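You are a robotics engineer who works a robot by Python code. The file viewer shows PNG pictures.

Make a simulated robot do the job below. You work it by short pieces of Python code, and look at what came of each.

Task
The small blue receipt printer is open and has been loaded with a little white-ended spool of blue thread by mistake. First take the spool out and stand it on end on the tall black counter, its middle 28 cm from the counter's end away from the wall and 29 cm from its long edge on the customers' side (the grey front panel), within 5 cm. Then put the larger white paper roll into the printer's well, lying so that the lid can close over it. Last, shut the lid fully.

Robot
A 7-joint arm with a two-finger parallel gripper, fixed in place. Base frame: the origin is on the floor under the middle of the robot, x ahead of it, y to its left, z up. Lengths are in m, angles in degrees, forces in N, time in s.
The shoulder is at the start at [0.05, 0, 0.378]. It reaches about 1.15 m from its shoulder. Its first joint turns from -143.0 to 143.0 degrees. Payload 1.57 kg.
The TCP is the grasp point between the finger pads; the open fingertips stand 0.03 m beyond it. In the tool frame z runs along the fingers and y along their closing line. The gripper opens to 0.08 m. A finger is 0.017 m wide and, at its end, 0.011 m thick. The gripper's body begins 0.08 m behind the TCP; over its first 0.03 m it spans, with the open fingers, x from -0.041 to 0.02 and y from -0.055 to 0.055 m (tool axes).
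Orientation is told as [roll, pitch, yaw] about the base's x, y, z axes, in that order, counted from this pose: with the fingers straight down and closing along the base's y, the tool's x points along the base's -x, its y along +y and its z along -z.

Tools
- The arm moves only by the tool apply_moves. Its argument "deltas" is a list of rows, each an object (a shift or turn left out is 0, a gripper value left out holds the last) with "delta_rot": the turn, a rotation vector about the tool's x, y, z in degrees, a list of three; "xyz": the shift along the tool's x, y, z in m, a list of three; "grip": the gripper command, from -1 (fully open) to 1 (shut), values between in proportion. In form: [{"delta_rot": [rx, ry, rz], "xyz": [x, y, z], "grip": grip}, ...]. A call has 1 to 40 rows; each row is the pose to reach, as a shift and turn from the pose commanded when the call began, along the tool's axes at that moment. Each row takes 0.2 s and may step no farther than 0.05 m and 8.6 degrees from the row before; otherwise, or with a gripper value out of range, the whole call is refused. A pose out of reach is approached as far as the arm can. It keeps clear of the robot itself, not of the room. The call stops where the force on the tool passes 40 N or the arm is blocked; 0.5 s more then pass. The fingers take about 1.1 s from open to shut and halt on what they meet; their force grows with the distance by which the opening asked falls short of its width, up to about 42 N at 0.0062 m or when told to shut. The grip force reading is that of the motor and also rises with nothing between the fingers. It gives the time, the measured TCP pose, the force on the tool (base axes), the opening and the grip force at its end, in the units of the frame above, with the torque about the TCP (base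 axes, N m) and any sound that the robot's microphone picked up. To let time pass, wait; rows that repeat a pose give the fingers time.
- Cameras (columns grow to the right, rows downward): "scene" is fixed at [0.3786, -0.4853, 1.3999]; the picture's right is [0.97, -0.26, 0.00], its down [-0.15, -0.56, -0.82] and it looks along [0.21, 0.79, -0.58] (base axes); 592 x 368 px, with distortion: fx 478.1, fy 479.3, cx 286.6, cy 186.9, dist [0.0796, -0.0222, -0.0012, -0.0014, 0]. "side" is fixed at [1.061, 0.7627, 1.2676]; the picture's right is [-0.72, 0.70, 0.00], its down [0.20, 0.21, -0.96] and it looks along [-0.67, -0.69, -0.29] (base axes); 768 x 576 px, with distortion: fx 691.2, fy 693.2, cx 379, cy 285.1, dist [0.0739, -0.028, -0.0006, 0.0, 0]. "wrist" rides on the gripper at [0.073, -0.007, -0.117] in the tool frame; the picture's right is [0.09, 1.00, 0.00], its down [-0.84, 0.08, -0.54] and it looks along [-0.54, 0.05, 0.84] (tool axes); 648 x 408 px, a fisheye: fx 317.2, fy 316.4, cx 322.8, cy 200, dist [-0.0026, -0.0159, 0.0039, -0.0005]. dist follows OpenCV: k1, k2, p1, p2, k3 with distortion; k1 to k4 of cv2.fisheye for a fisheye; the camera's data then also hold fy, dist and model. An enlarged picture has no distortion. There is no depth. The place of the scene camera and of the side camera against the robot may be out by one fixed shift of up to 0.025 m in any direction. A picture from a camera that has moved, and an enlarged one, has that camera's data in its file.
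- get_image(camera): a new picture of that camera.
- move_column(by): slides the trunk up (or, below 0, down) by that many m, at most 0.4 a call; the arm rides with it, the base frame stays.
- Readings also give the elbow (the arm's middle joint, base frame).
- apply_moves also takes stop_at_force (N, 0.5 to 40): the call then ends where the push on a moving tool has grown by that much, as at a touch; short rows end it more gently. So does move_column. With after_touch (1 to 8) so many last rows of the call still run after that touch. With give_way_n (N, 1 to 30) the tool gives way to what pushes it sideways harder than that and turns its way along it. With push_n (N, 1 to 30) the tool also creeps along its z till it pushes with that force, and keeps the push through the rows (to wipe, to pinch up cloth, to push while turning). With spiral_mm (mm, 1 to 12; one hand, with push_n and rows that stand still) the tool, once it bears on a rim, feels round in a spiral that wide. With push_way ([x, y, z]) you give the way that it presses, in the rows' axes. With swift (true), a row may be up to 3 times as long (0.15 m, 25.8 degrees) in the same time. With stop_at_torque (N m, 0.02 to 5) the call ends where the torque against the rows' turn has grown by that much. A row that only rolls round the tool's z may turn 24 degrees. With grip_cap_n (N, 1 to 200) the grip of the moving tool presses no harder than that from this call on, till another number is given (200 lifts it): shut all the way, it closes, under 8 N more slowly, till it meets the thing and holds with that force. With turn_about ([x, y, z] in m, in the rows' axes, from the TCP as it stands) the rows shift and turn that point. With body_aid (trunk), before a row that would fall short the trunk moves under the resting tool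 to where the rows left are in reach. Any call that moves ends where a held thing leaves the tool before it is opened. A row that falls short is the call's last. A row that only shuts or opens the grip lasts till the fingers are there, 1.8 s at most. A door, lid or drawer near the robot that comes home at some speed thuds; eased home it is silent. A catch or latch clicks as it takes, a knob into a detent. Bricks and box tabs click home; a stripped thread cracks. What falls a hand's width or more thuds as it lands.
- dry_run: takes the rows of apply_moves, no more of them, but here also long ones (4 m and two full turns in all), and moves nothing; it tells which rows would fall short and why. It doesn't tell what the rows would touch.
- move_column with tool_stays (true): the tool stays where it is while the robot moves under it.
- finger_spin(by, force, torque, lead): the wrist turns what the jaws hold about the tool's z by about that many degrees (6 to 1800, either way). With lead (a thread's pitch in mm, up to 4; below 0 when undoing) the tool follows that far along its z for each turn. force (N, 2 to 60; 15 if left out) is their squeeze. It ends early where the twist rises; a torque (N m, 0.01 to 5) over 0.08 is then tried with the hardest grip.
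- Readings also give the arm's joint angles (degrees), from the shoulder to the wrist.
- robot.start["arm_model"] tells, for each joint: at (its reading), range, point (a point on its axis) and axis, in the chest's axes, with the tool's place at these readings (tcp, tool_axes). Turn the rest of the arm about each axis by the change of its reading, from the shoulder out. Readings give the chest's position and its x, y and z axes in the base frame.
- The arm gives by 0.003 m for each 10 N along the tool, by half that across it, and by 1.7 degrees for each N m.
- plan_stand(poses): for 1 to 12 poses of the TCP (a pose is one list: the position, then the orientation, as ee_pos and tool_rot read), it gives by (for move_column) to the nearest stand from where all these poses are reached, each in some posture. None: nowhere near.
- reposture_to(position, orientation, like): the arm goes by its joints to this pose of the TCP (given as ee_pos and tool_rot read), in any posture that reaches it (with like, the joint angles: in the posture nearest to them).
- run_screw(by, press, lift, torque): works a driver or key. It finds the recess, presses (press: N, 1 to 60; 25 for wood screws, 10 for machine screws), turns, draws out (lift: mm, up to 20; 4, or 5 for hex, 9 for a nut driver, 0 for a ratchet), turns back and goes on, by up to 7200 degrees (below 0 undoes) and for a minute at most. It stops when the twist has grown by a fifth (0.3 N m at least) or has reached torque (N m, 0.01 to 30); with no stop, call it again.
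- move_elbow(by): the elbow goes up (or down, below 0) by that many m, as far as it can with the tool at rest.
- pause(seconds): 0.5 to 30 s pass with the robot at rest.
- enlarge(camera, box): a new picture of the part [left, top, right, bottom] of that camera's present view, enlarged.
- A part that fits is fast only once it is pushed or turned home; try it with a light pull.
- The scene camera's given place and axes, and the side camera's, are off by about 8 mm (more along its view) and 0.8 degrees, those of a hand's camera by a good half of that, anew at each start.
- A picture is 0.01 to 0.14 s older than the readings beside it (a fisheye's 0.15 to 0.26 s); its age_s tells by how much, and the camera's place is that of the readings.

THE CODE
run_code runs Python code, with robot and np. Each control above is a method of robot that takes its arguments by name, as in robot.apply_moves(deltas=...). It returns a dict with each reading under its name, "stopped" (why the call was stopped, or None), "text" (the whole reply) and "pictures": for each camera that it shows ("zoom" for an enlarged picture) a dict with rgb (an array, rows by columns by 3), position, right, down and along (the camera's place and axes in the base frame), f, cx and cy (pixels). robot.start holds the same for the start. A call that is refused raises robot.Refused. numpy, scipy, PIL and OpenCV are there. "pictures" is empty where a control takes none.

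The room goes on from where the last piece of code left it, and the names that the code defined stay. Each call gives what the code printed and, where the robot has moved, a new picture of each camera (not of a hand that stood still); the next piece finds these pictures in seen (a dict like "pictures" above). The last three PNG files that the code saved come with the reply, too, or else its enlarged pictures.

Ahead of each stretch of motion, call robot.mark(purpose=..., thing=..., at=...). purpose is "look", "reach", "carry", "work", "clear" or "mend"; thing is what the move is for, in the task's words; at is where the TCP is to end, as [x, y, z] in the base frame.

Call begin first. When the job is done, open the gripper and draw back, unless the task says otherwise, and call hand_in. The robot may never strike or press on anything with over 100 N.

Request:
begin()

```text
The code runs in /workdir/runs/start0.
time: 0.0
ee_pos: [0.2475, 0.2843, 0.7367]
tool_rot: [-0.1, -0.1, 0.0]
wrist_force: [-0.6, -0.2, 0.1]
wrist_torque: [0.01, 0.04, -0.04]
gripper_width: 0.0801
grip_force: 0.1
joint angles: [-41.7, -1.2, -6.7, 18.6, 14.2, 36.2, 45.5]
elbow: [0.084, 0.1115, 0.9879]
trunk travel left (down, up): [-0.098, 0.112]
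chest position: [0.0002, 0.0008, 0.4625]
chest axes: [[1.0, 0.0, 0.0001], [0.0, 1.0, -0.002], [-0.0001, 0.002, 1.0]]
at 0 s; pictures: scene, wrist, side
```

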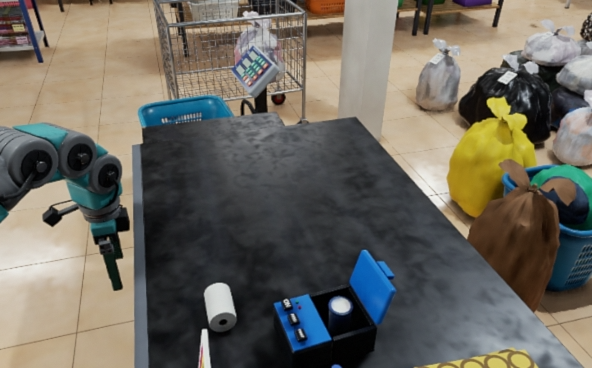

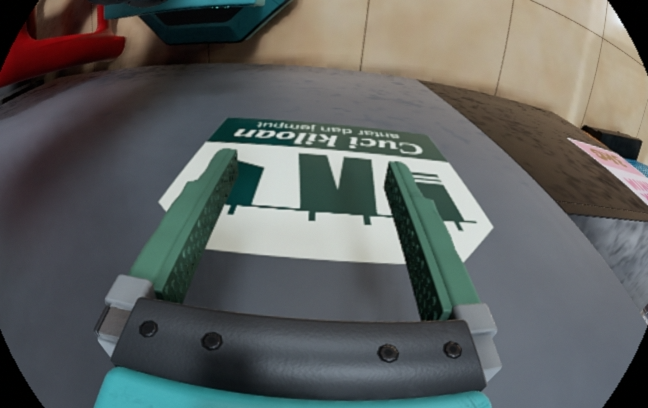

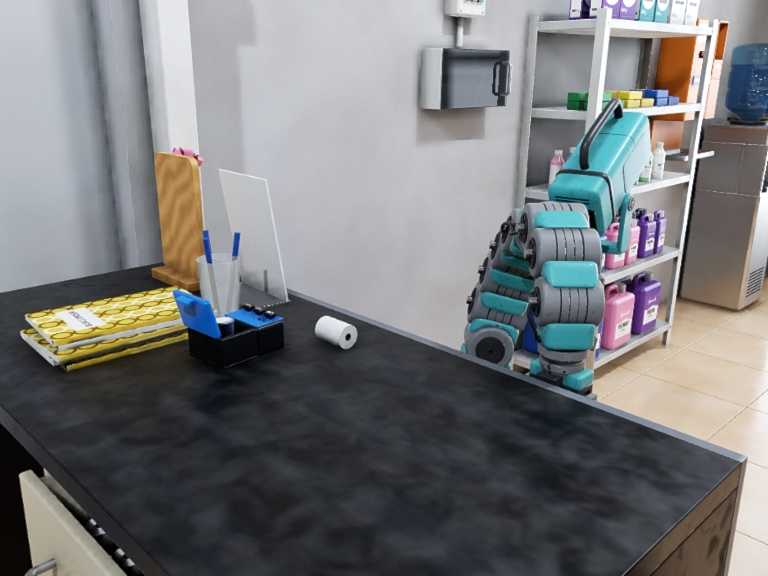

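```python
import json
s=robot.start
for k,v in s.items():
    if k!='pictures': print(k, v)
for c,p in s['pictures'].items():
    print(c,{k:v for k,v in p.items() if k!='rgb'})
a=robot.enlarge(camera='scene',box=[255,235,415,368])
b=robot.enlarge(camera='side',box=[160,265,300,385])
c=robot.enlarge(camera='scene',box=[170,260,270,360])
print({k:v for k,v in a['pictures']['zoom'].items() if k!='rgb'}, a['pictures']['zoom']['rgb'].shape)
```

```text
stopped None
text time: 0.0
ee_pos: [0.2475, 0.2843, 0.7367]
tool_rot: [-0.1, -0.1, 0.0]
wrist_force: [-0.6, -0.2, 0.1]
wrist_torque: [0.01, 0.04, -0.04]
gripper_width: 0.0801
grip_force: 0.1
joint angles: [-41.7, -1.2, -6.7, 18.6, 14.2, 36.2, 45.5]
elbow: [0.084, 0.1115, 0.9879]
trunk travel left (down, up): [-0.098, 0.112]
chest position: [0.0002, 0.0008, 0.4625]
chest axes: [[1.0, 0.0, 0.0001], [0.0, 1.0, -0.002], [-0.0001, 0.002, 1.0]]
time 0.0
ee_pos [0.2475, 0.2843, 0.7367]
tool_rot [-0.1, -0.1, 0.0]
wrist_force [-0.6, -0.2, 0.1]
wrist_torque [0.01, 0.04, -0.04]
gripper_width 0.0801
grip_force 0.1
joint angles [-41.7, -1.2, -6.7, 18.6, 14.2, 36.2, 45.5]
elbow [0.084, 0.1115, 0.9879]
trunk travel left (down, up) [-0.098, 0.112]
chest position [0.0002, 0.0008, 0.4625]
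chest axes [[1.0, 0.0, 0.0001], [0.0, 1.0, -0.002], [-0.0001, 0.002, 1.0]]
arm_model {'at': [-41.74, -1.19, -6.73, 18.62, 14.22, 36.22, 45.46], 'range': [[-141.0, 141.0], [-24.0, 37.0], [-36.0, 36.0], [-17.0, 37.0], [-164.0, 164.0], [-39.0, 39.0], [-172.0, 172.0]], 'point': [[0.0501, -0.0007, -0.0847], [0.0467, -0.0042, 0.1441], [0.0344, -0.0042, 0.2873], [0.0807, 0.1108, 0.5263], [0.1285, 0.1594, 0.5494], [0.2483, 0.2816, 0.4901], [0.2483, 0.2817, 0.4301]], 'axis': [[-0.0001, 0.002, -1.0], [-1.9974, 2.2384, 0.0047], [1.4894, 1.3287, 0.1274], [-2.5467, 2.9431, -0.9232], [0.6638, 0.6753, 0.3215], [-2.1406, 2.1018, 0.0054], [-0.0002, 0.0024, -1.0]], 'slides': [False, False, False, False, False, False, False], 'tcp': [0.2482, 0.2821, 0.2751], 'tool_axes': [[-1.0, -0.0011, 0.0002], [-0.0011, 1.0, 0.0024], [-0.0002, 0.0024, -1.0]]}
scene {'position': array([ 0.3786, -0.4853,  1.3999]), 'right': array([ 0.9658, -0.2593,  0.    ]), 'down': array([-0.1495, -0.557 , -0.817 ]), 'along': array([ 0.2118,  0.789 , -0.5767]), 'f': 478.1, 'cx': 286.6, 'cy': 186.9, 'fy': 479.3, 'dist': array([ 0.0796, -0.0222, -0.0012, -0.0014,  0.    ]), 'model': 'radial', 'age_s': 0.017}
wrist {'position': array([0.1743, 0.2781, 0.8541]), 'right': array([-9.340e-02,  9.956e-01, -8.000e-04]), 'down': array([0.8364, 0.0789, 0.5424]), 'along': array([ 0.54  ,  0.05  , -0.8401]), 'f': 317.2, 'cx': 322.8, 'cy': 200.0, 'fy': 316.4, 'dist': array([-0.0026, -0.0159,  0.0039, -0.0005]), 'model': 'fisheye', 'age_s': 0.192}
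side {'position': array([1.061 , 0.7627, 1.2676]), 'right': array([-0.7177,  0.6964,  0.    ]), 'down': array([ 0.2043,  0.2106, -0.956 ]), 'along': array([-0.6657, -0.6861, -0.2934]), 'f': 691.2, 'cx': 379.0, 'cy': 285.1, 'fy': 693.2, 'dist': array([ 0.0739, -0.028 , -0.0006,  0.    ,  0.    ]), 'model': 'radial', 'age_s': 0.019}
{'position': array([ 0.3786, -0.4853,  1.3999]), 'right': array([ 0.9658, -0.2593,  0.    ]), 'down': array([-0.1495, -0.557 , -0.817 ]), 'along': array([ 0.2118,  0.789 , -0.5767]), 'f': 1360.4, 'cx': 159.1, 'cy': -136.0, 'age_s': 0.017} (373, 592, 3)
at 0 s; pictures: 002_zoom.png, 003_zoom.png, 004_zoom.png
```

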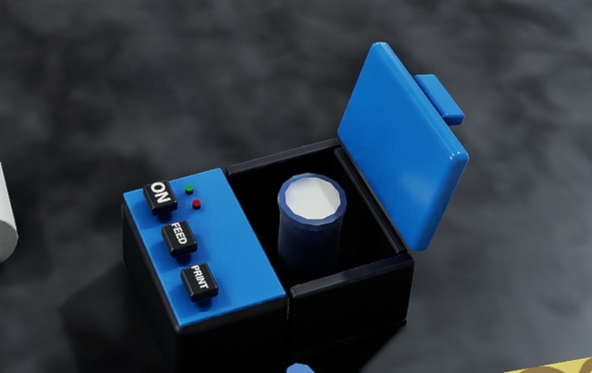

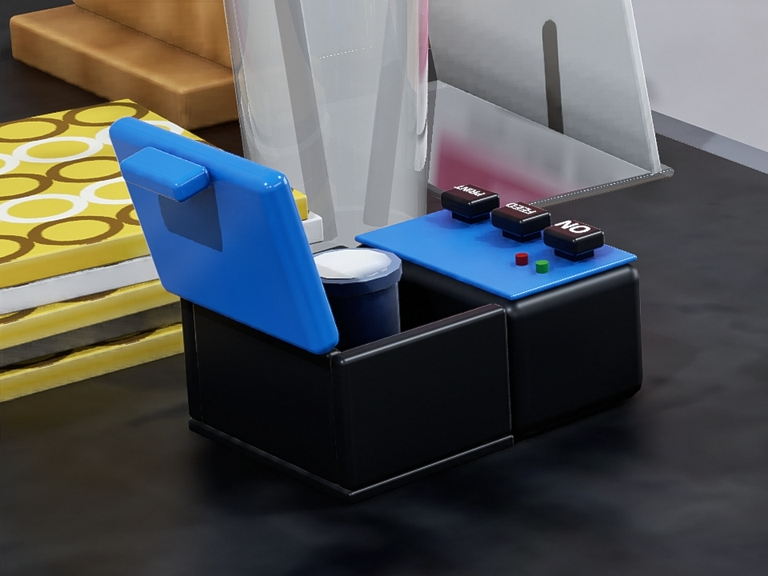

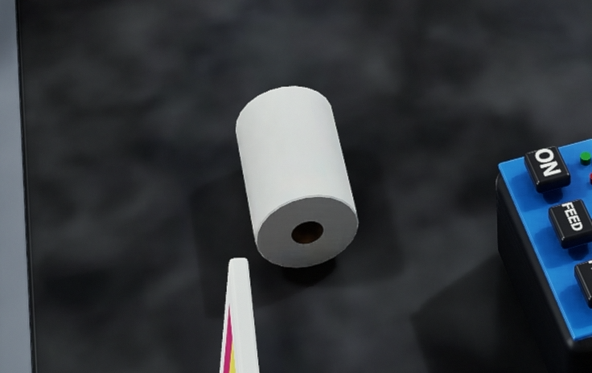

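```python
import cv2
from PIL import Image, ImageDraw
from scipy.spatial.transform import Rotation as Rot
np.set_printoptions(precision=4,suppress=True)
def ray(p,u,v):
    f=p['f']; fy=p.get('fy',f)
    K=np.array([[f,0,p['cx']],[0,fy,p['cy']],[0,0,1.]])
    pt=np.array([[[u,v]]],float)
    if 'dist' in p and p.get('model')=='fisheye':
        x,y=cv2.fisheye.undistortPoints(pt,K,np.array(p['dist'],float))[0,0]
    elif 'dist' in p:
        x,y=cv2.undistortPoints(pt,K,np.array(p['dist'],float))[0,0]
    else:
        x,y=(u-p['cx'])/f,(v-p['cy'])/fy
    d=x*np.array(p['right'])+y*np.array(p['down'])+np.array(p['along'])
    return np.array(p['position'],float),d/np.linalg.norm(d)
def proj(p,X):
    X=np.atleast_2d(np.array(X,float))-np.array(p['position'])
    C=np.stack([X@np.array(p['right']),X@np.array(p['down']),X@np.array(p['along'])],1)
    f=p['f']; fy=p.get('fy',f)
    K=np.array([[f,0,p['cx']],[0,fy,p['cy']],[0,0,1.]])
    if 'dist' in p and p.get('model')=='fisheye':
        return cv2.fisheye.projectPoints(C[:,None,:],np.zeros(3),np.zeros(3),K,np.array(p['dist'],float))[0][:,0]
    d=np.array(p['dist'],float) if 'dist' in p else np.zeros(5)
    return cv2.projectPoints(C,np.zeros(3),np.zeros(3),K,d)[0][:,0]
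def tri(*rays):
    A=np.zeros((3,3));b=np.zeros(3)
    for o,d in rays:
        M=np.eye(3)-np.outer(d,d);A+=M;b+=M@o
    X=np.linalg.solve(A,b)
    return X,[float(np.linalg.norm(np.cross(X-o,d))) for o,d in rays]
def onz(r,z):
    o,d=r; return o+d*(z-o[2])/d[2]
A=a['pictures']['zoom'];B=b['pictures']['zoom'];C=c['pictures']['zoom']
S0=s['pictures']['scene'];D0=s['pictures']['side']
for n,pa,pb in [('green',(189,188),(542.5,263)),('red',(196.5,203),(522,256)),('spooltop',(312,197),(354,264)),
  ('blue far-y well',(221,168),(513,299)),('blue far-y front',(124,194),(637,257)),('blue near-y well',(286,294),(356,238)),
  ('ON',(160,193),(574,230)),('FEED',(180,236),(521,211)),('PRINT',(200,279),(470,193)),
  ('lidtop +y',(379,43),(284,177)),('lidtop -y',(466,156),(116,121)),('rim hinge +y',(338,140),(343,357))]:
    print(n,*tri(ray(A,*pa),ray(B,*pb)))
z1=robot.enlarge(camera='side',box=[300,300,380,360])['pictures']['zoom']
z2=robot.enlarge(camera='side',box=[640,400,768,520])['pictures']['zoom']
z3=robot.enlarge(camera='scene',box=[120,90,380,200])['pictures']['zoom']
```

```text
green [ 0.5017 -0.0692  0.9091] [0.003171608949223613, 0.00317160894922356]
red [ 0.5026 -0.079   0.9093] [0.0030796649202604817, 0.0030796649202604566]
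spooltop [ 0.5532 -0.095   0.9156] [0.0027945421706198426, 0.0027945421706200195]
blue far-y well [ 0.5209 -0.058   0.9052] [0.0032050752615525734, 0.0032050752615526154]
blue far-y front [ 0.4718 -0.0611  0.9054] [0.0037343307213419364, 0.00373433072134194]
blue near-y well [ 0.5268 -0.1364  0.9071] [0.002520441689510758, 0.0025204416895110385]
ON [ 0.4863 -0.0736  0.9152] [0.0033128522109340105, 0.0033128522109340036]
FEED [ 0.4883 -0.1001  0.9155] [0.0034113226579813596, 0.0034113226579813474]
PRINT [ 0.4904 -0.1254  0.9162] [0.003082028682816277, 0.0030820286828161874]
lidtop +y [ 0.598  -0.0547  0.9641] [0.002788556877307758, 0.0027885568773076044]
lidtop -y [ 0.607  -0.1321  0.9657] [0.0011711261217840238, 0.0011711261217839752]
rim hinge +y [ 0.5824 -0.0553  0.9041] [0.002560652785074774, 0.0025606527850747466]
at 0 s; pictures: 005_zoom.png, 006_zoom.png, 007_zoom.png
```

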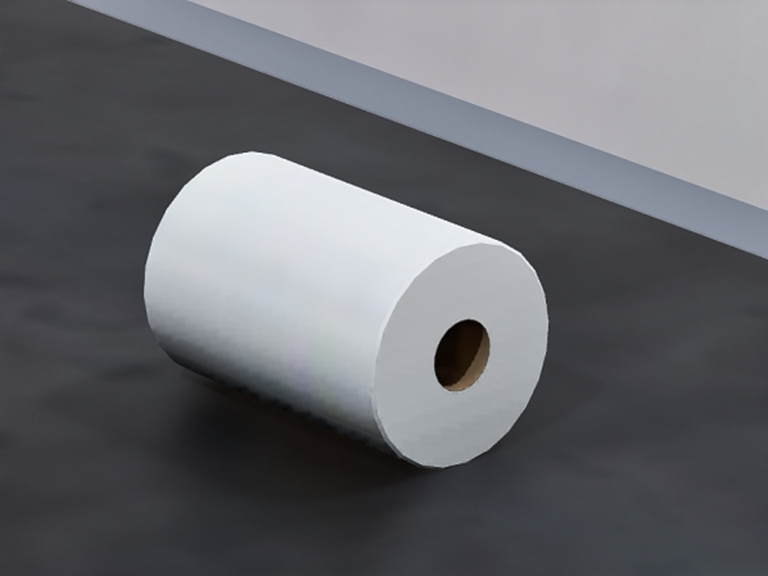

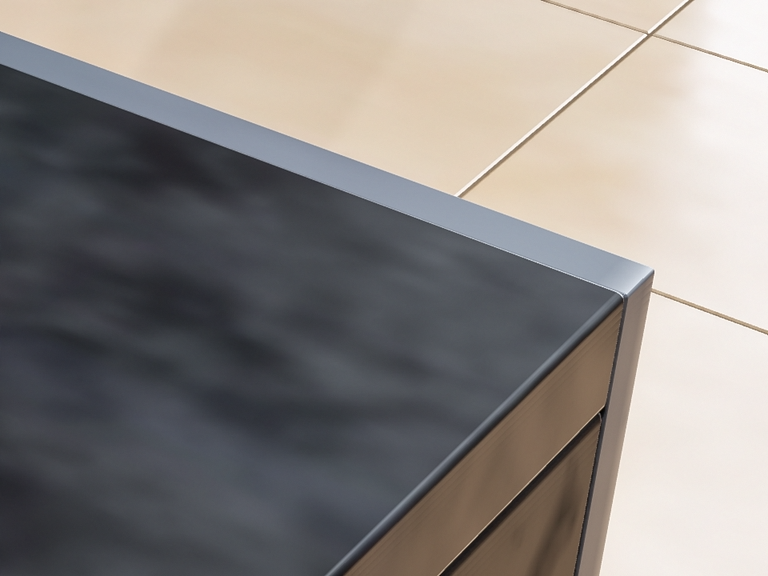

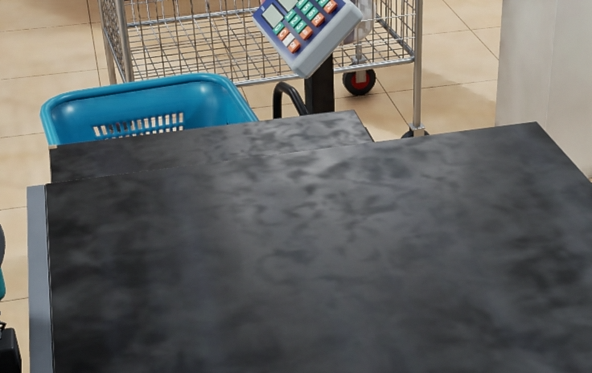

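```python
print('corner black',*tri(ray(z2,624,296),ray(z3,46,184)))
print('corner grey',*tri(ray(z2,654,270),ray(z3,27,186)))
for z in [0.85,0.86,0.87]:
    print(z)
    print(' scene',[onz(ray(z3,*q),z) for q in [(46,184),(27,186),(536,122),(29,372),(52,372)]], onz(ray(S0,135,367),z), onz(ray(S0,582,367),z))
    print(' side',[onz(ray(z2,*q),z) for q in [(624,296),(654,270),(330,574),(0,32)]], onz(ray(z1,767,211),z),onz(ray(z1,767,259),z), onz(ray(B,352,499),z),onz(ray(B,189,427),z),onz(ray(B,513,444),z))
    print(' roll end scene',onz(ray(C,307,232),z+.02),' side',onz(ray(z1,462,355),z+.02))
z4=robot.enlarge(camera='scene',box=[20,150,180,300])['pictures']['zoom']
z5=robot.enlarge(camera='side',box=[130,130,330,330])['pictures']['zoom']
z6=robot.enlarge(camera='side',box=[430,80,680,420])['pictures']['zoom']
```

```text
corner black [0.2983 0.5437 0.8441] [0.009753138157709335, 0.00975313815770918]
corner grey [0.2799 0.5443 0.8438] [0.009288558789029759, 0.009288558789030081]
0.85
 scene [array([0.3052, 0.5157, 0.85  ]), array([0.2869, 0.5165, 0.85  ]), array([0.8263, 0.5153, 0.85  ]), array([0.2865, 0.2199, 0.85  ]), array([0.3038, 0.2153, 0.85  ])] [ 0.2884 -0.0698  0.85  ] [ 0.8415 -0.2149  0.85  ]
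 side [array([0.2904, 0.5467, 0.85  ]), array([0.2733, 0.5473, 0.85  ]), array([0.4442, 0.5449, 0.85  ]), array([0.271 , 0.3785, 0.85  ])] [ 0.2655 -0.055   0.85  ] [ 0.2829 -0.0371  0.85  ] [ 0.5704 -0.0714  0.85  ] [ 0.5773 -0.1573  0.85  ] [ 0.5103 -0.0728  0.85  ]
 roll end scene [ 0.4065 -0.0463  0.87  ]  side [ 0.3873 -0.0015  0.87  ]
0.86
 scene [array([0.3065, 0.4975, 0.86  ]), array([0.2886, 0.4983, 0.86  ]), array([0.8181, 0.4971, 0.86  ]), array([0.2882, 0.2071, 0.86  ]), array([0.3052, 0.2025, 0.86  ])] [ 0.29   -0.0774  0.86  ] [ 0.8331 -0.2198  0.86  ]
 side [array([0.3089, 0.5518, 0.86  ]), array([0.2921, 0.5524, 0.86  ]), array([0.4589, 0.5501, 0.86  ]), array([0.2899, 0.3877, 0.86  ])] [ 0.2845 -0.0354  0.86  ] [ 0.3015 -0.018   0.86  ] [ 0.5821 -0.0514  0.86  ] [ 0.5889 -0.1352  0.86  ] [ 0.5235 -0.0528  0.86  ]
 roll end scene [ 0.406  -0.0546  0.88  ]  side [0.4042 0.0177 0.88  ]
0.87
 scene [array([0.3079, 0.4793, 0.87  ]), array([0.2903, 0.4801, 0.87  ]), array([0.81  , 0.4789, 0.87  ]), array([0.2898, 0.1943, 0.87  ]), array([0.3065, 0.1898, 0.87  ])] [ 0.2917 -0.085   0.87  ] [ 0.8247 -0.2247  0.87  ]
 side [array([0.3273, 0.557 , 0.87  ]), array([0.311 , 0.5576, 0.87  ]), array([0.4737, 0.5553, 0.87  ]), array([0.3088, 0.3969, 0.87  ])] [ 0.3036 -0.0158  0.87  ] [0.3201 0.0012 0.87  ] [ 0.5939 -0.0314  0.87  ] [ 0.6005 -0.1132  0.87  ] [ 0.5367 -0.0328  0.87  ]
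 roll end scene [ 0.4055 -0.0629  0.89  ]  side [0.4212 0.0369 0.89  ]
at 0 s; pictures: 008_zoom.png, 009_zoom.png, 010_zoom.png
```

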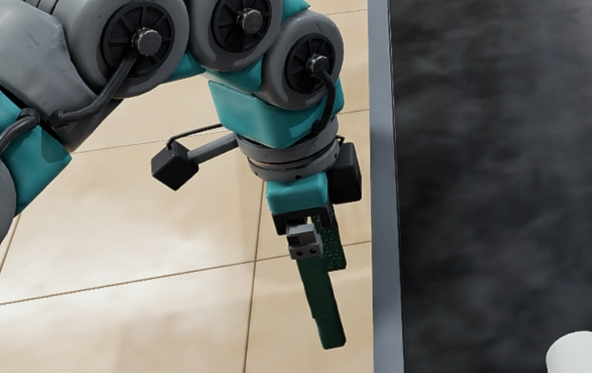

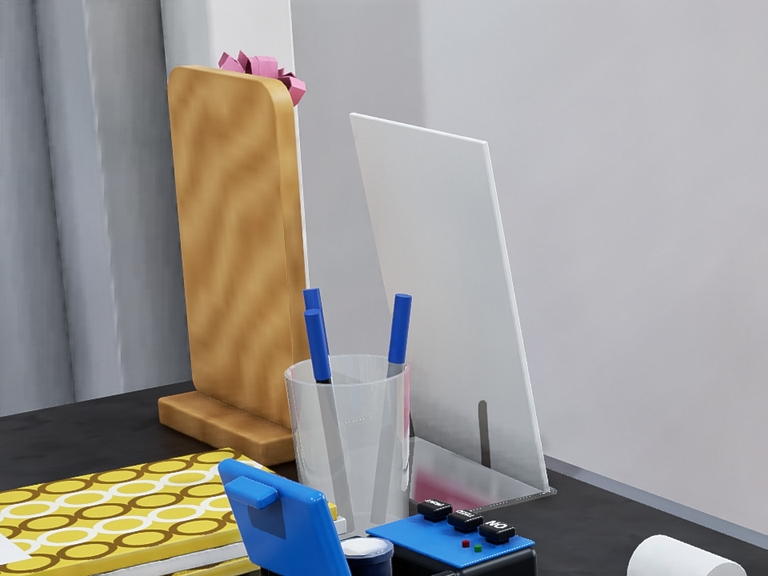

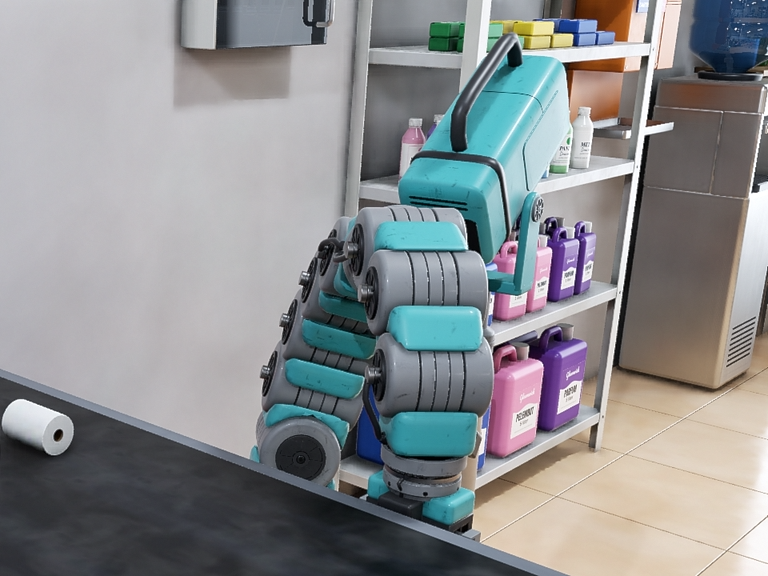

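```python
R0=np.diag([-1.,1,-1])
def Rof(rpy): return Rot.from_euler('xyz',rpy,degrees=True).as_matrix()@R0
def rpyof(R): return Rot.from_matrix(R@R0.T).as_euler('xyz',degrees=True)
def fingerpts(pos,R,w):
    P=[]
    for sgn in(-1,1):
        for x in(-.0085,.0085):
            for y in (w/2,w/2+.011):
                P.append(np.array(pos)+R@np.array([x,sgn*y,.03]))
    return np.array(P)
def show(p,pts,name,scale=2,lines=(),crop=None):
    im=Image.fromarray(p['rgb']).resize((p['rgb'].shape[1]*scale,p['rgb'].shape[0]*scale),Image.LANCZOS)
    d=ImageDraw.Draw(im)
    if len(pts):
      for u,v in (proj(p,pts)+.5)*scale-.5:
        d.ellipse([u-2,v-2,u+2,v+2],fill=(255,0,0))
    for L in lines:
        q=(proj(p,L)+.5)*scale-.5
        d.line([tuple(x) for x in q],fill=(255,255,0),width=1)
    if crop: im=im.crop([x*scale for x in crop])
    im.save(name)
FP=fingerpts(s['ee_pos'],Rof(s['tool_rot']),.0801)
print(proj(z4,FP))
z7=robot.enlarge(camera='scene',box=[65,235,165,297])['pictures']['zoom']
show(z7,FP,'a.png')
W0=s['pictures']['wrist']
print(proj(W0,FP))
show(W0,FP,'b.png')
zw=robot.enlarge(camera='wrist',box=[190,110,450,270])['pictures']['zoom']
print({k:v for k,v in zw.items() if k!='rgb'})
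show(zw,FP,'c.png')
print(proj(zw,FP))
```

```text
[[362.9645 317.3227]
 [363.0122 327.209 ]
 [340.6408 321.4354]
 [340.4816 331.3976]
 [362.6422 250.4493]
 [362.6011 241.9128]
 [341.7173 254.0665]
 [341.8546 245.4691]]
[[245.795  173.5699]
 [226.2105 172.2182]
 [245.1229 144.4789]
 [224.6381 143.3541]
 [393.2083 185.4765]
 [412.0293 187.2164]
 [399.5999 157.5678]
 [419.1583 159.806 ]]
{'position': array([0.1743, 0.2781, 0.8541]), 'right': array([-0.0934,  0.9956, -0.0008]), 'down': array([0.8364, 0.0789, 0.5424]), 'along': array([ 0.54  ,  0.05  , -0.8401]), 'f': 722.7, 'cx': 331.7, 'cy': 350.0, 'age_s': 0.192}
[[152.2499 288.2523]
 [103.8552 284.3   ]
 [149.0959 219.1503]
 [ 97.8585 214.7168]
 [494.9509 316.2403]
 [540.7222 319.9784]
 [511.3432 250.4955]
 [559.648  254.6753]]
at 0 s; pictures: a.png, b.png, c.png
```

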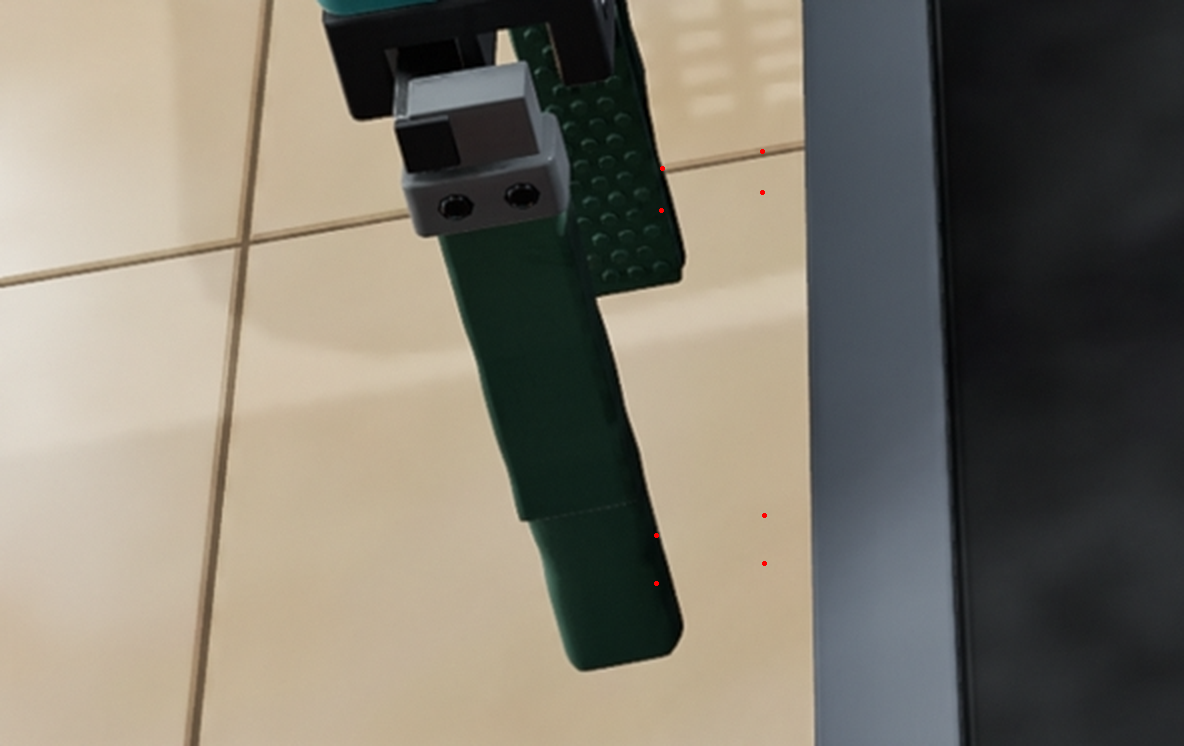

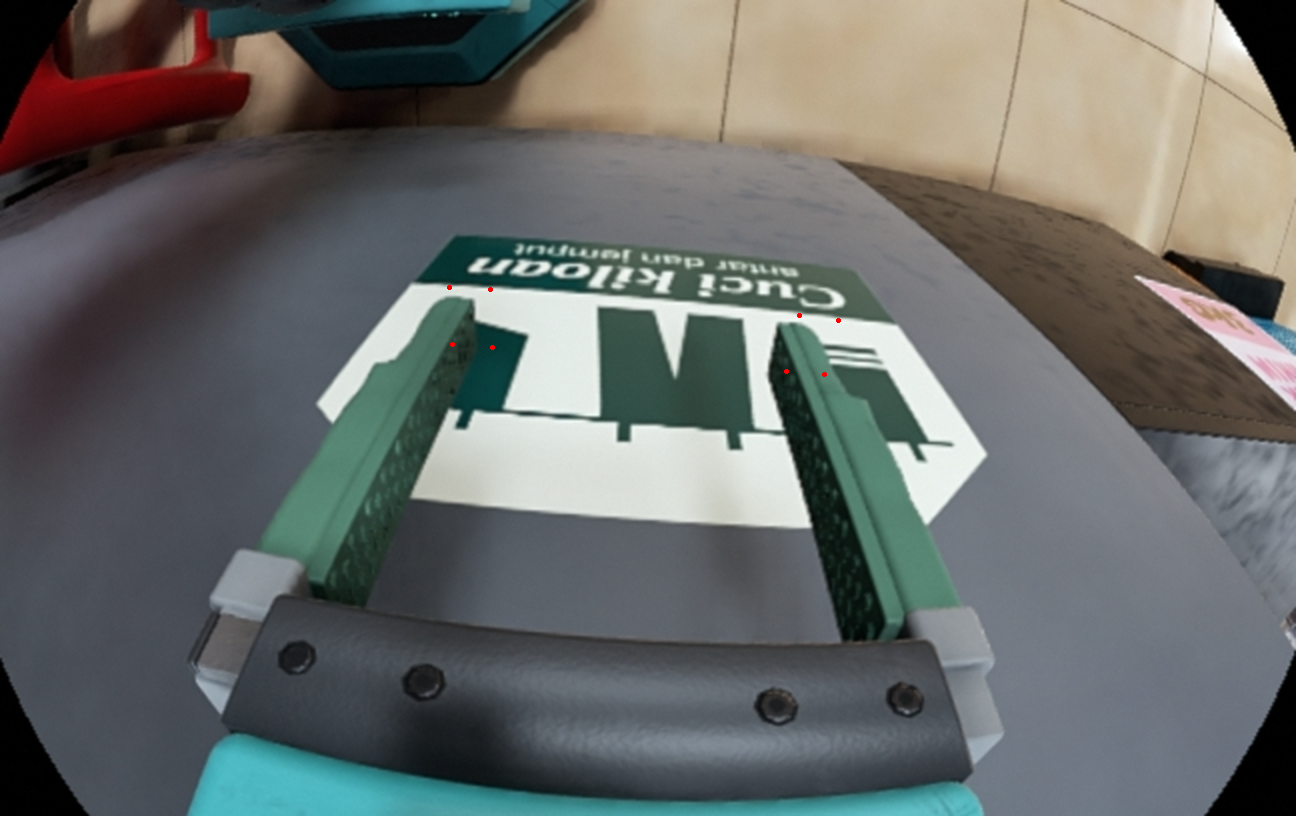

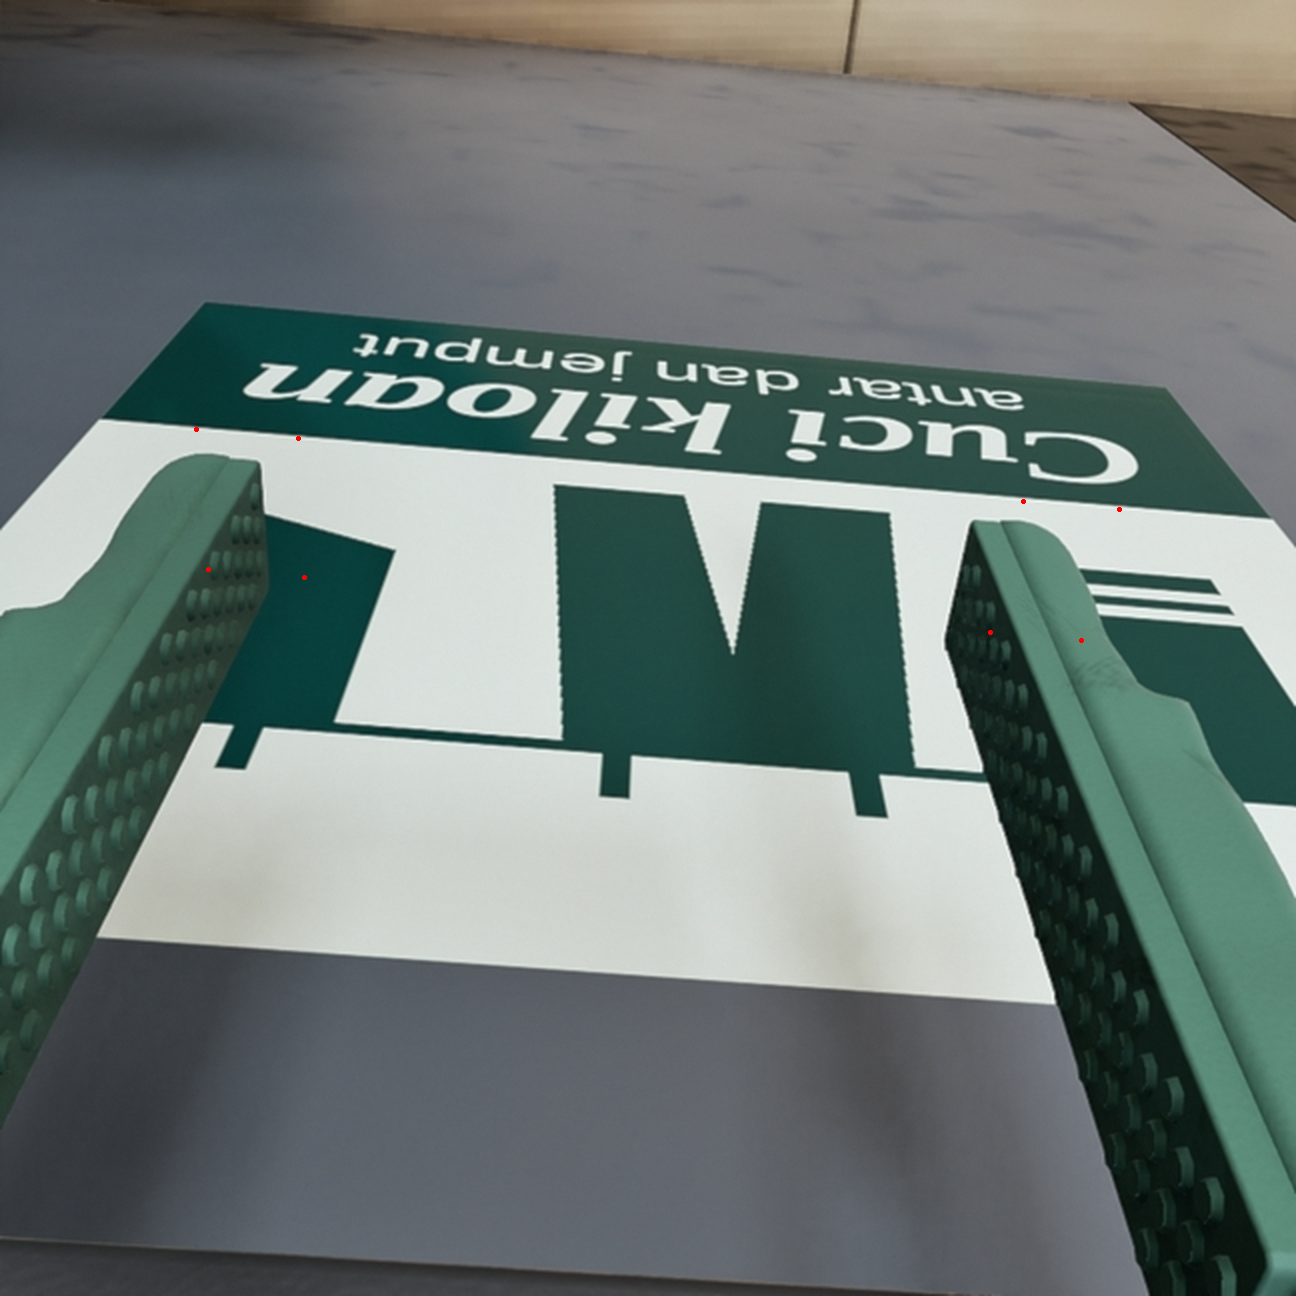

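```python
print('sign top',*tri(ray(C,238,260),ray(z5,486,143)))
print('pen',*tri(ray(A,300,370),ray(z5,313,311)), *tri(ray(A,300,370),ray(z5,403,296)), *tri(ray(A,300,370),ray(z5,311,291)))
print('cup base', onz(ray(D0,222,316),.853))
poses=[[0.57,-0.09,0.935,0,0,4],[0.57,-0.09,1.03,0,0,4],[0.59,0.26,0.94,0,0,0],[0.415,-0.015,0.91,0,0,-88],[0.57,-0.09,1.02,0,0,-86],[0.66,-0.09,1.02,0,0,-86]]
print(robot.plan_stand(poses=poses)['text'])
def rel(p0,R0_,p,R,g=None):
    r={'xyz':[float(x) for x in R0_.T@(np.array(p)-p0)],'delta_rot':[float(x) for x in Rot.from_matrix(R0_.T@R).as_rotvec(degrees=True)]}
    if g is not None: r['grip']=float(g)
    return r
p0=np.array(s['ee_pos']);Rs=Rof(s['tool_rot'])
rows=[rel(p0,Rs,[0.24,0.28,0.98],Rof([0,0,0]))]+[rel(p0,Rs,q[:3],Rof(q[3:])) for q in [poses[1],poses[0]]]
d=robot.dry_run(deltas=rows);print(d)
```

```text
sign top [ 0.376  -0.2274  1.089 ] [0.004869250846603606, 0.00486925084660348]
pen [ 0.4913 -0.236   1.0061] [0.0021746960442189265, 0.0021746960442190163] [ 0.4691 -0.2238  1.01  ] [0.02770641185525762, 0.027706411855257726] [ 0.4882 -0.2423  1.0163] [0.002343837301886884, 0.002343837301887039]
cup base [ 0.451  -0.2672  0.853 ]
by: None
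{'stopped': None, 'text': 'would fall short: row 1, 2, 3 (row 1: joint 6 at its end (1 is at the shoulder); short by 0.2 m and 0.0 degrees; no clear posture reaches the last pose from here; with body_aid the robot looks for a place from which the rows are in reach)', 'would fall short': 'row 1, 2, 3 (row 1: joint 6 at its end (1 is at the shoulder); short by 0.2 m and 0.0 degrees; no clear posture reaches the last pose from here; with body_aid the robot looks for a place from which the rows are in reach)', 'pictures': {}}
at 0 s; pictures: scene, wrist, side
```

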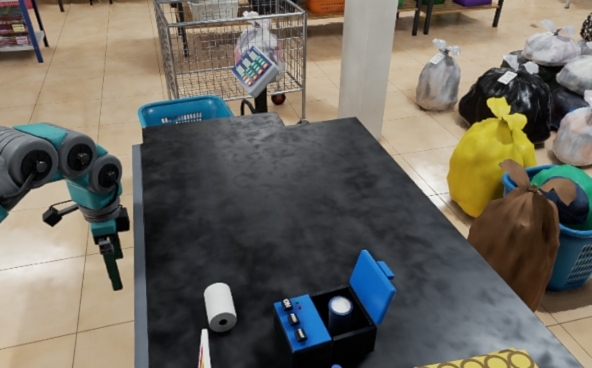

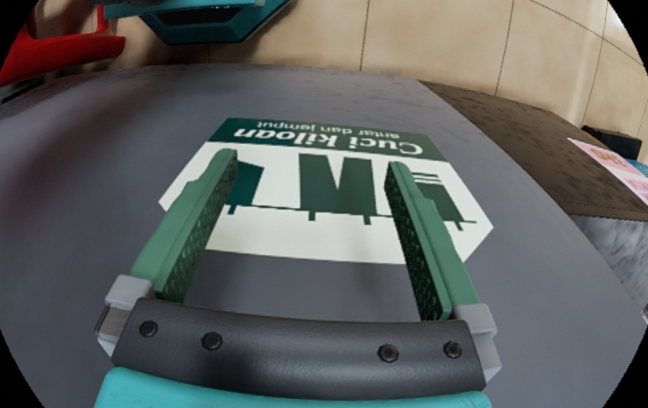

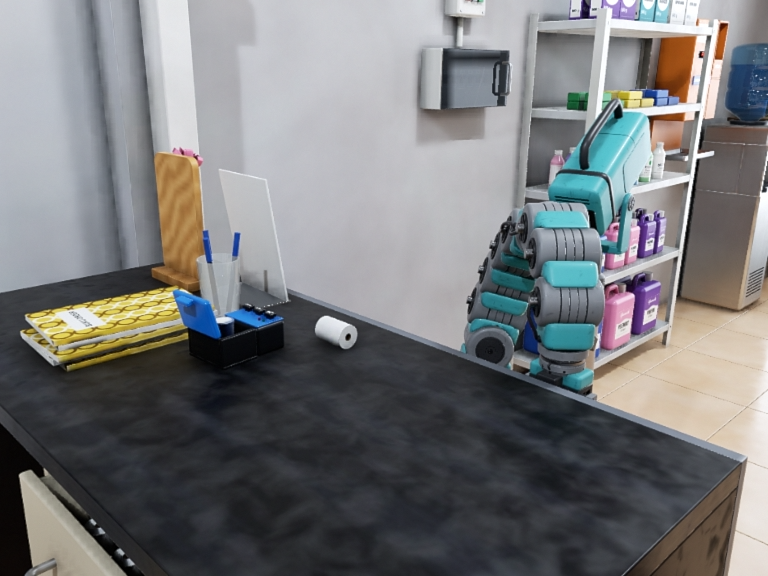

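```python
import time
def ps(p,R):
    r=robot.plan_stand(poses=[[float(x) for x in list(p)+list(rpyof(R))]])
    return r['by']
t=time.time()
for name,xy in [('well',(0.57,-0.09)),('roll',(0.415,-0.015)),('place',(0.59,0.26)),('start',(0.245,0.28))]:
    print(name)
    for pitch in [0,-10,-20,-30,-45]:
        print('  pitch',pitch,[(z,ps([*xy,z],Rof([0,pitch,0]))) for z in [0.89,0.92,0.95,0.98,1.02]])
print(time.time()-t)
```

```text
well
  pitch 0 [(0.89, None), (0.92, None), (0.95, None), (0.98, None), (1.02, None)]
  pitch -10 [(0.89, 0.1), (0.92, None), (0.95, None), (0.98, None), (1.02, None)]
  pitch -20 [(0.89, 0.1), (0.92, 0.1), (0.95, 0.1), (0.98, None), (1.02, None)]
  pitch -30 [(0.89, 0.1), (0.92, 0.1), (0.95, 0.1), (0.98, 0.1), (1.02, 0.1)]
  pitch -45 [(0.89, 0.1), (0.92, 0.1), (0.95, 0.1), (0.98, 0.1), (1.02, 0.1)]
roll
  pitch 0 [(0.89, None), (0.92, None), (0.95, None), (0.98, None), (1.02, None)]
  pitch -10 [(0.89, 0.1), (0.92, 0.1), (0.95, None), (0.98, None), (1.02, None)]
  pitch -20 [(0.89, 0.1), (0.92, 0.1), (0.95, 0.1), (0.98, 0.1), (1.02, None)]
  pitch -30 [(0.89, 0.0), (0.92, 0.1), (0.95, 0.1), (0.98, 0.1), (1.02, 0.1)]
  pitch -45 [(0.89, 0.0), (0.92, 0.0), (0.95, 0.0), (0.98, 0.1), (1.02, 0.1)]
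place
  pitch 0 [(0.89, None), (0.92, None), (0.95, None), (0.98, None), (1.02, None)]
  pitch -10 [(0.89, None), (0.92, None), (0.95, None), (0.98, None), (1.02, None)]
  pitch -20 [(0.89, 0.1), (0.92, None), (0.95, None), (0.98, None), (1.02, None)]
  pitch -30 [(0.89, 0.1), (0.92, 0.1), (0.95, 0.1), (0.98, None), (1.02, None)]
  pitch -45 [(0.89, 0.1), (0.92, 0.1), (0.95, 0.1), (0.98, 0.1), (1.02, 0.1)]
start
  pitch 0 [(0.89, None), (0.92, None), (0.95, None), (0.98, None), (1.02, None)]
  pitch -10 [(0.89, 0.1), (0.92, None), (0.95, None), (0.98, None), (1.02, None)]
  pitch -20 [(0.89, None), (0.92, 0.1), (0.95, None), (0.98, None), (1.02, None)]
  pitch -30 [(0.89, None), (0.92, None), (0.95, None), (0.98, None), (1.02, None)]
  pitch -45 [(0.89, None), (0.92, None), (0.95, None), (0.98, None), (1.02, None)]
13.778419494628906
at 0 s; pictures: scene, wrist, side
```

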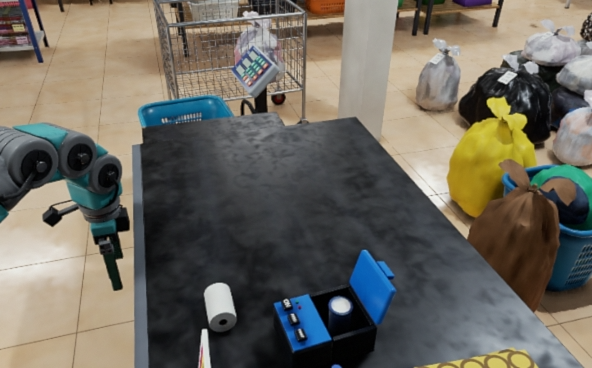

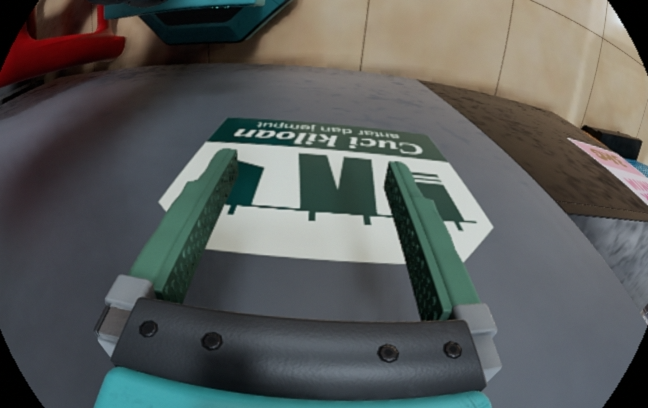

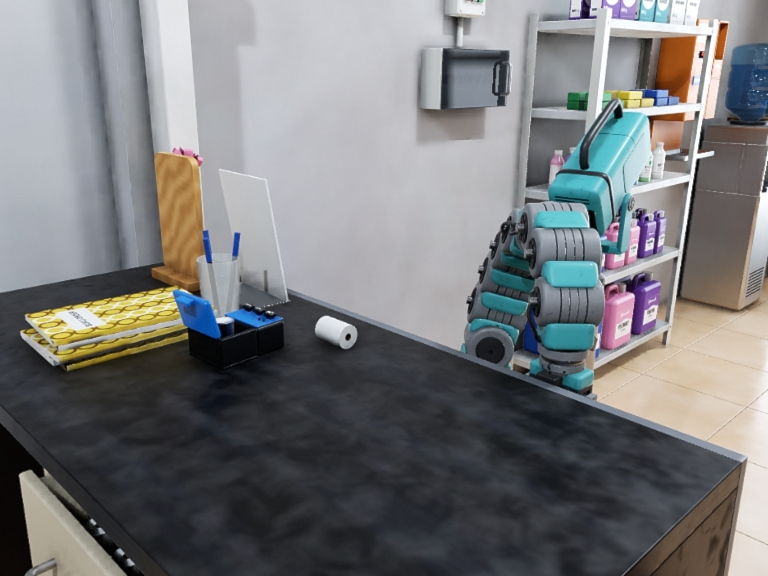

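```python
from scipy.optimize import least_squares, minimize
am=s['arm_model']; LIM=np.array(am['range'])
def rx(a): c,s_=np.cos(a),np.sin(a); return np.array([[1,0,0],[0,c,-s_],[0,s_,c]])
def ry(a): c,s_=np.cos(a),np.sin(a); return np.array([[c,0,s_],[0,1,0],[-s_,0,c]])
def rz(a): c,s_=np.cos(a),np.sin(a); return np.array([[c,-s_,0],[s_,c,0],[0,0,1]])
def fk(q,cz=0.4625,full=False):
    q=np.radians(q); p=np.array([0.0503,0.0,cz-0.0847]); pts=[p]
    R=rz(-q[0]); p=p+R[:,2]*0.085
    for i in range(3): pts.append(p); R=R@ry(q[1]); p=p+R[:,2]*.072
    for i in range(2): pts.append(p); R=R@rx(q[2]); p=p+R[:,2]*.072
    for i in range(4): pts.append(p); R=R@ry(q[3]); p=p+R[:,2]*.072
    pts.append(p); R=R@rz(q[4]); p=p+R[:,2]*.063
    for i in range(3): pts.append(p); R=R@ry(q[5]); p=p+R[:,2]*(.072 if i<2 else .215)
    R=R@rz(q[6]); pts.append(p)
    return (p,R,np.array(pts)) if full else (p,R)
p,R,pts=fk(am['at'],full=True)
print(p,R,pts-[0,0,.4625],sep='\n')
CZ=0.4625+0.111
def mintilt(P,cz=CZ,m=1.0):
    best=None
    az=np.degrees(np.arctan2(P[1],P[0]-.05))
    q0=np.array([-az,0,0,12,0,36,0.])
    r=minimize(lambda q:fk(q,cz)[1][2,2]*100,q0,bounds=[(a+m,b-m) for a,b in LIM],constraints={'type':'eq','fun':lambda q:(fk(q,cz)[0]-P)*100},method='SLSQP',options={'maxiter':300,'ftol':1e-9})
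    return np.degrees(np.arccos(min(1,-fk(r.x,cz)[1][2,2]))),r.x
for name,xy in [('well',(0.57,-0.09)),('roll',(0.415,-0.015)),('place',(0.59,0.26)),('start',(0.245,0.28))]:
    print(name)
    for z in [0.89,0.91,0.93,0.95,0.97,1.0,1.03]:
        t_,q=mintilt(np.array([*xy,z])); print('  ',z,round(t_,1),q.round(1))
```

```text
[0.2484 0.2835 0.7371]
[[-1.     -0.001  -0.0005]
 [-0.001   1.      0.0001]
 [ 0.0005  0.0001 -1.    ]]
[[ 0.0503  0.     -0.0847]
 [ 0.0503  0.      0.0003]
 [ 0.0492 -0.001   0.0723]
 [ 0.047  -0.003   0.1442]
 [ 0.0436 -0.006   0.2161]
 [ 0.0347 -0.0026  0.2874]
 [ 0.0203  0.007   0.3573]
 [ 0.0237  0.0313  0.425 ]
 [ 0.0447  0.0679  0.4833]
 [ 0.081   0.1129  0.5263]
 [ 0.1288  0.1616  0.5493]
 [ 0.1706  0.2042  0.5694]
 [ 0.2187  0.2531  0.5477]
 [ 0.2485  0.2835  0.4896]
 [ 0.2484  0.2835  0.2746]]
well
   0.89 10.3 [ 9.8  7.8  0.   8.1 -0.  38.  -0. ]
   0.91 13.2 [ 9.8  7.5  0.   7.5 -0.  38.  -0. ]
   0.93 16.1 [ 9.8  7.3  0.   7.  -0.  38.   0. ]
   0.95 19.0 [ 9.8  7.1  0.   6.4 -0.  38.  -0. ]
   0.97 22.0 [ 9.8  7.   0.   5.7 -0.  38.   0. ]
   1.0 26.5 [ 9.8  6.9  0.   4.7 -0.  38.   0. ]
   1.03 31.1 [ 9.8  6.9  0.   3.5 -0.  38.  -0. ]
roll
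   0.89 2.8 [ 2.4  0.3  0.  15.6 -0.  38.   0. ]
   0.91 6.2 [ 2.4 -0.1  0.  15.  -0.  38.  -0. ]
   0.93 9.6 [ 2.4 -0.4  0.  14.4 -0.  38.  -0. ]
   0.95 13.0 [ 2.4 -0.7  0.  13.8 -0.  38.  -0. ]
   0.97 16.3 [ 2.4 -0.9  0.  13.1 -0.  38.  -0. ]
   1.0 21.2 [ 2.4 -1.1  0.  12.  -0.  38.  -0. ]
   1.03 26.1 [ 2.4 -1.2  0.  10.9 -0.  38.   0. ]
place
   0.89 15.9 [-25.7  11.3  -0.    4.1   0.   38.   -0. ]
   0.91 18.6 [-25.7  11.1  -0.    3.5   0.   38.    0. ]
   0.93 21.4 [-25.7  10.9  -0.    2.9   0.   38.    0. ]
   0.95 24.3 [-25.7  10.8  -0.    2.3   0.   38.   -0. ]
   0.97 27.2 [-25.7  10.8  -0.    1.6   0.   38.   -0. ]
   1.0 31.7 [-25.7  10.8   0.    0.5  -0.   38.   -0. ]
   1.03 36.4 [-25.7  10.9  -0.   -0.8   0.   38.    0. ]
start
   0.89 2.3 [-55.2  -0.8  -0.   16.5   0.   38.   -0. ]
   0.91 5.9 [-55.2  -1.2  -0.   16.    0.   38.    0. ]
   0.93 9.4 [-55.2  -1.6  -0.   15.3   0.   38.   -0. ]
   0.95 12.8 [-55.2  -1.8  -0.   14.7   0.   38.    0. ]
   0.97 16.2 [-55.2  -2.1   0.   14.   -0.   38.    0. ]
   1.0 21.2 [-55.2  -2.3   0.   12.9  -0.   38.   -0. ]
   1.03 26.1 [-55.2  -2.4   0.   11.8   0.   38.   -0. ]
at 0 s; pictures: none, as the robot has not moved
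```

```python
E1=robot.enlarge(camera='scene',box=[295,278,393,339])['pictures']['zoom']
E2=robot.enlarge(camera='side',box=[165,280,293,376])['pictures']['zoom']
E3=robot.enlarge(camera='scene',box=[310,245,408,306])['pictures']['zoom']
def bright(p,g=0.5):
    q=dict(p); q['rgb']=(255*(p['rgb']/255.)**g).astype(np.uint8); return q
show(bright(E1),[],'a.png',2);show(bright(E2),[],'b.png',2);show(bright(E3),[],'c.png',2)
```

```text
at 0 s; pictures: a.png, b.png, c.png
```

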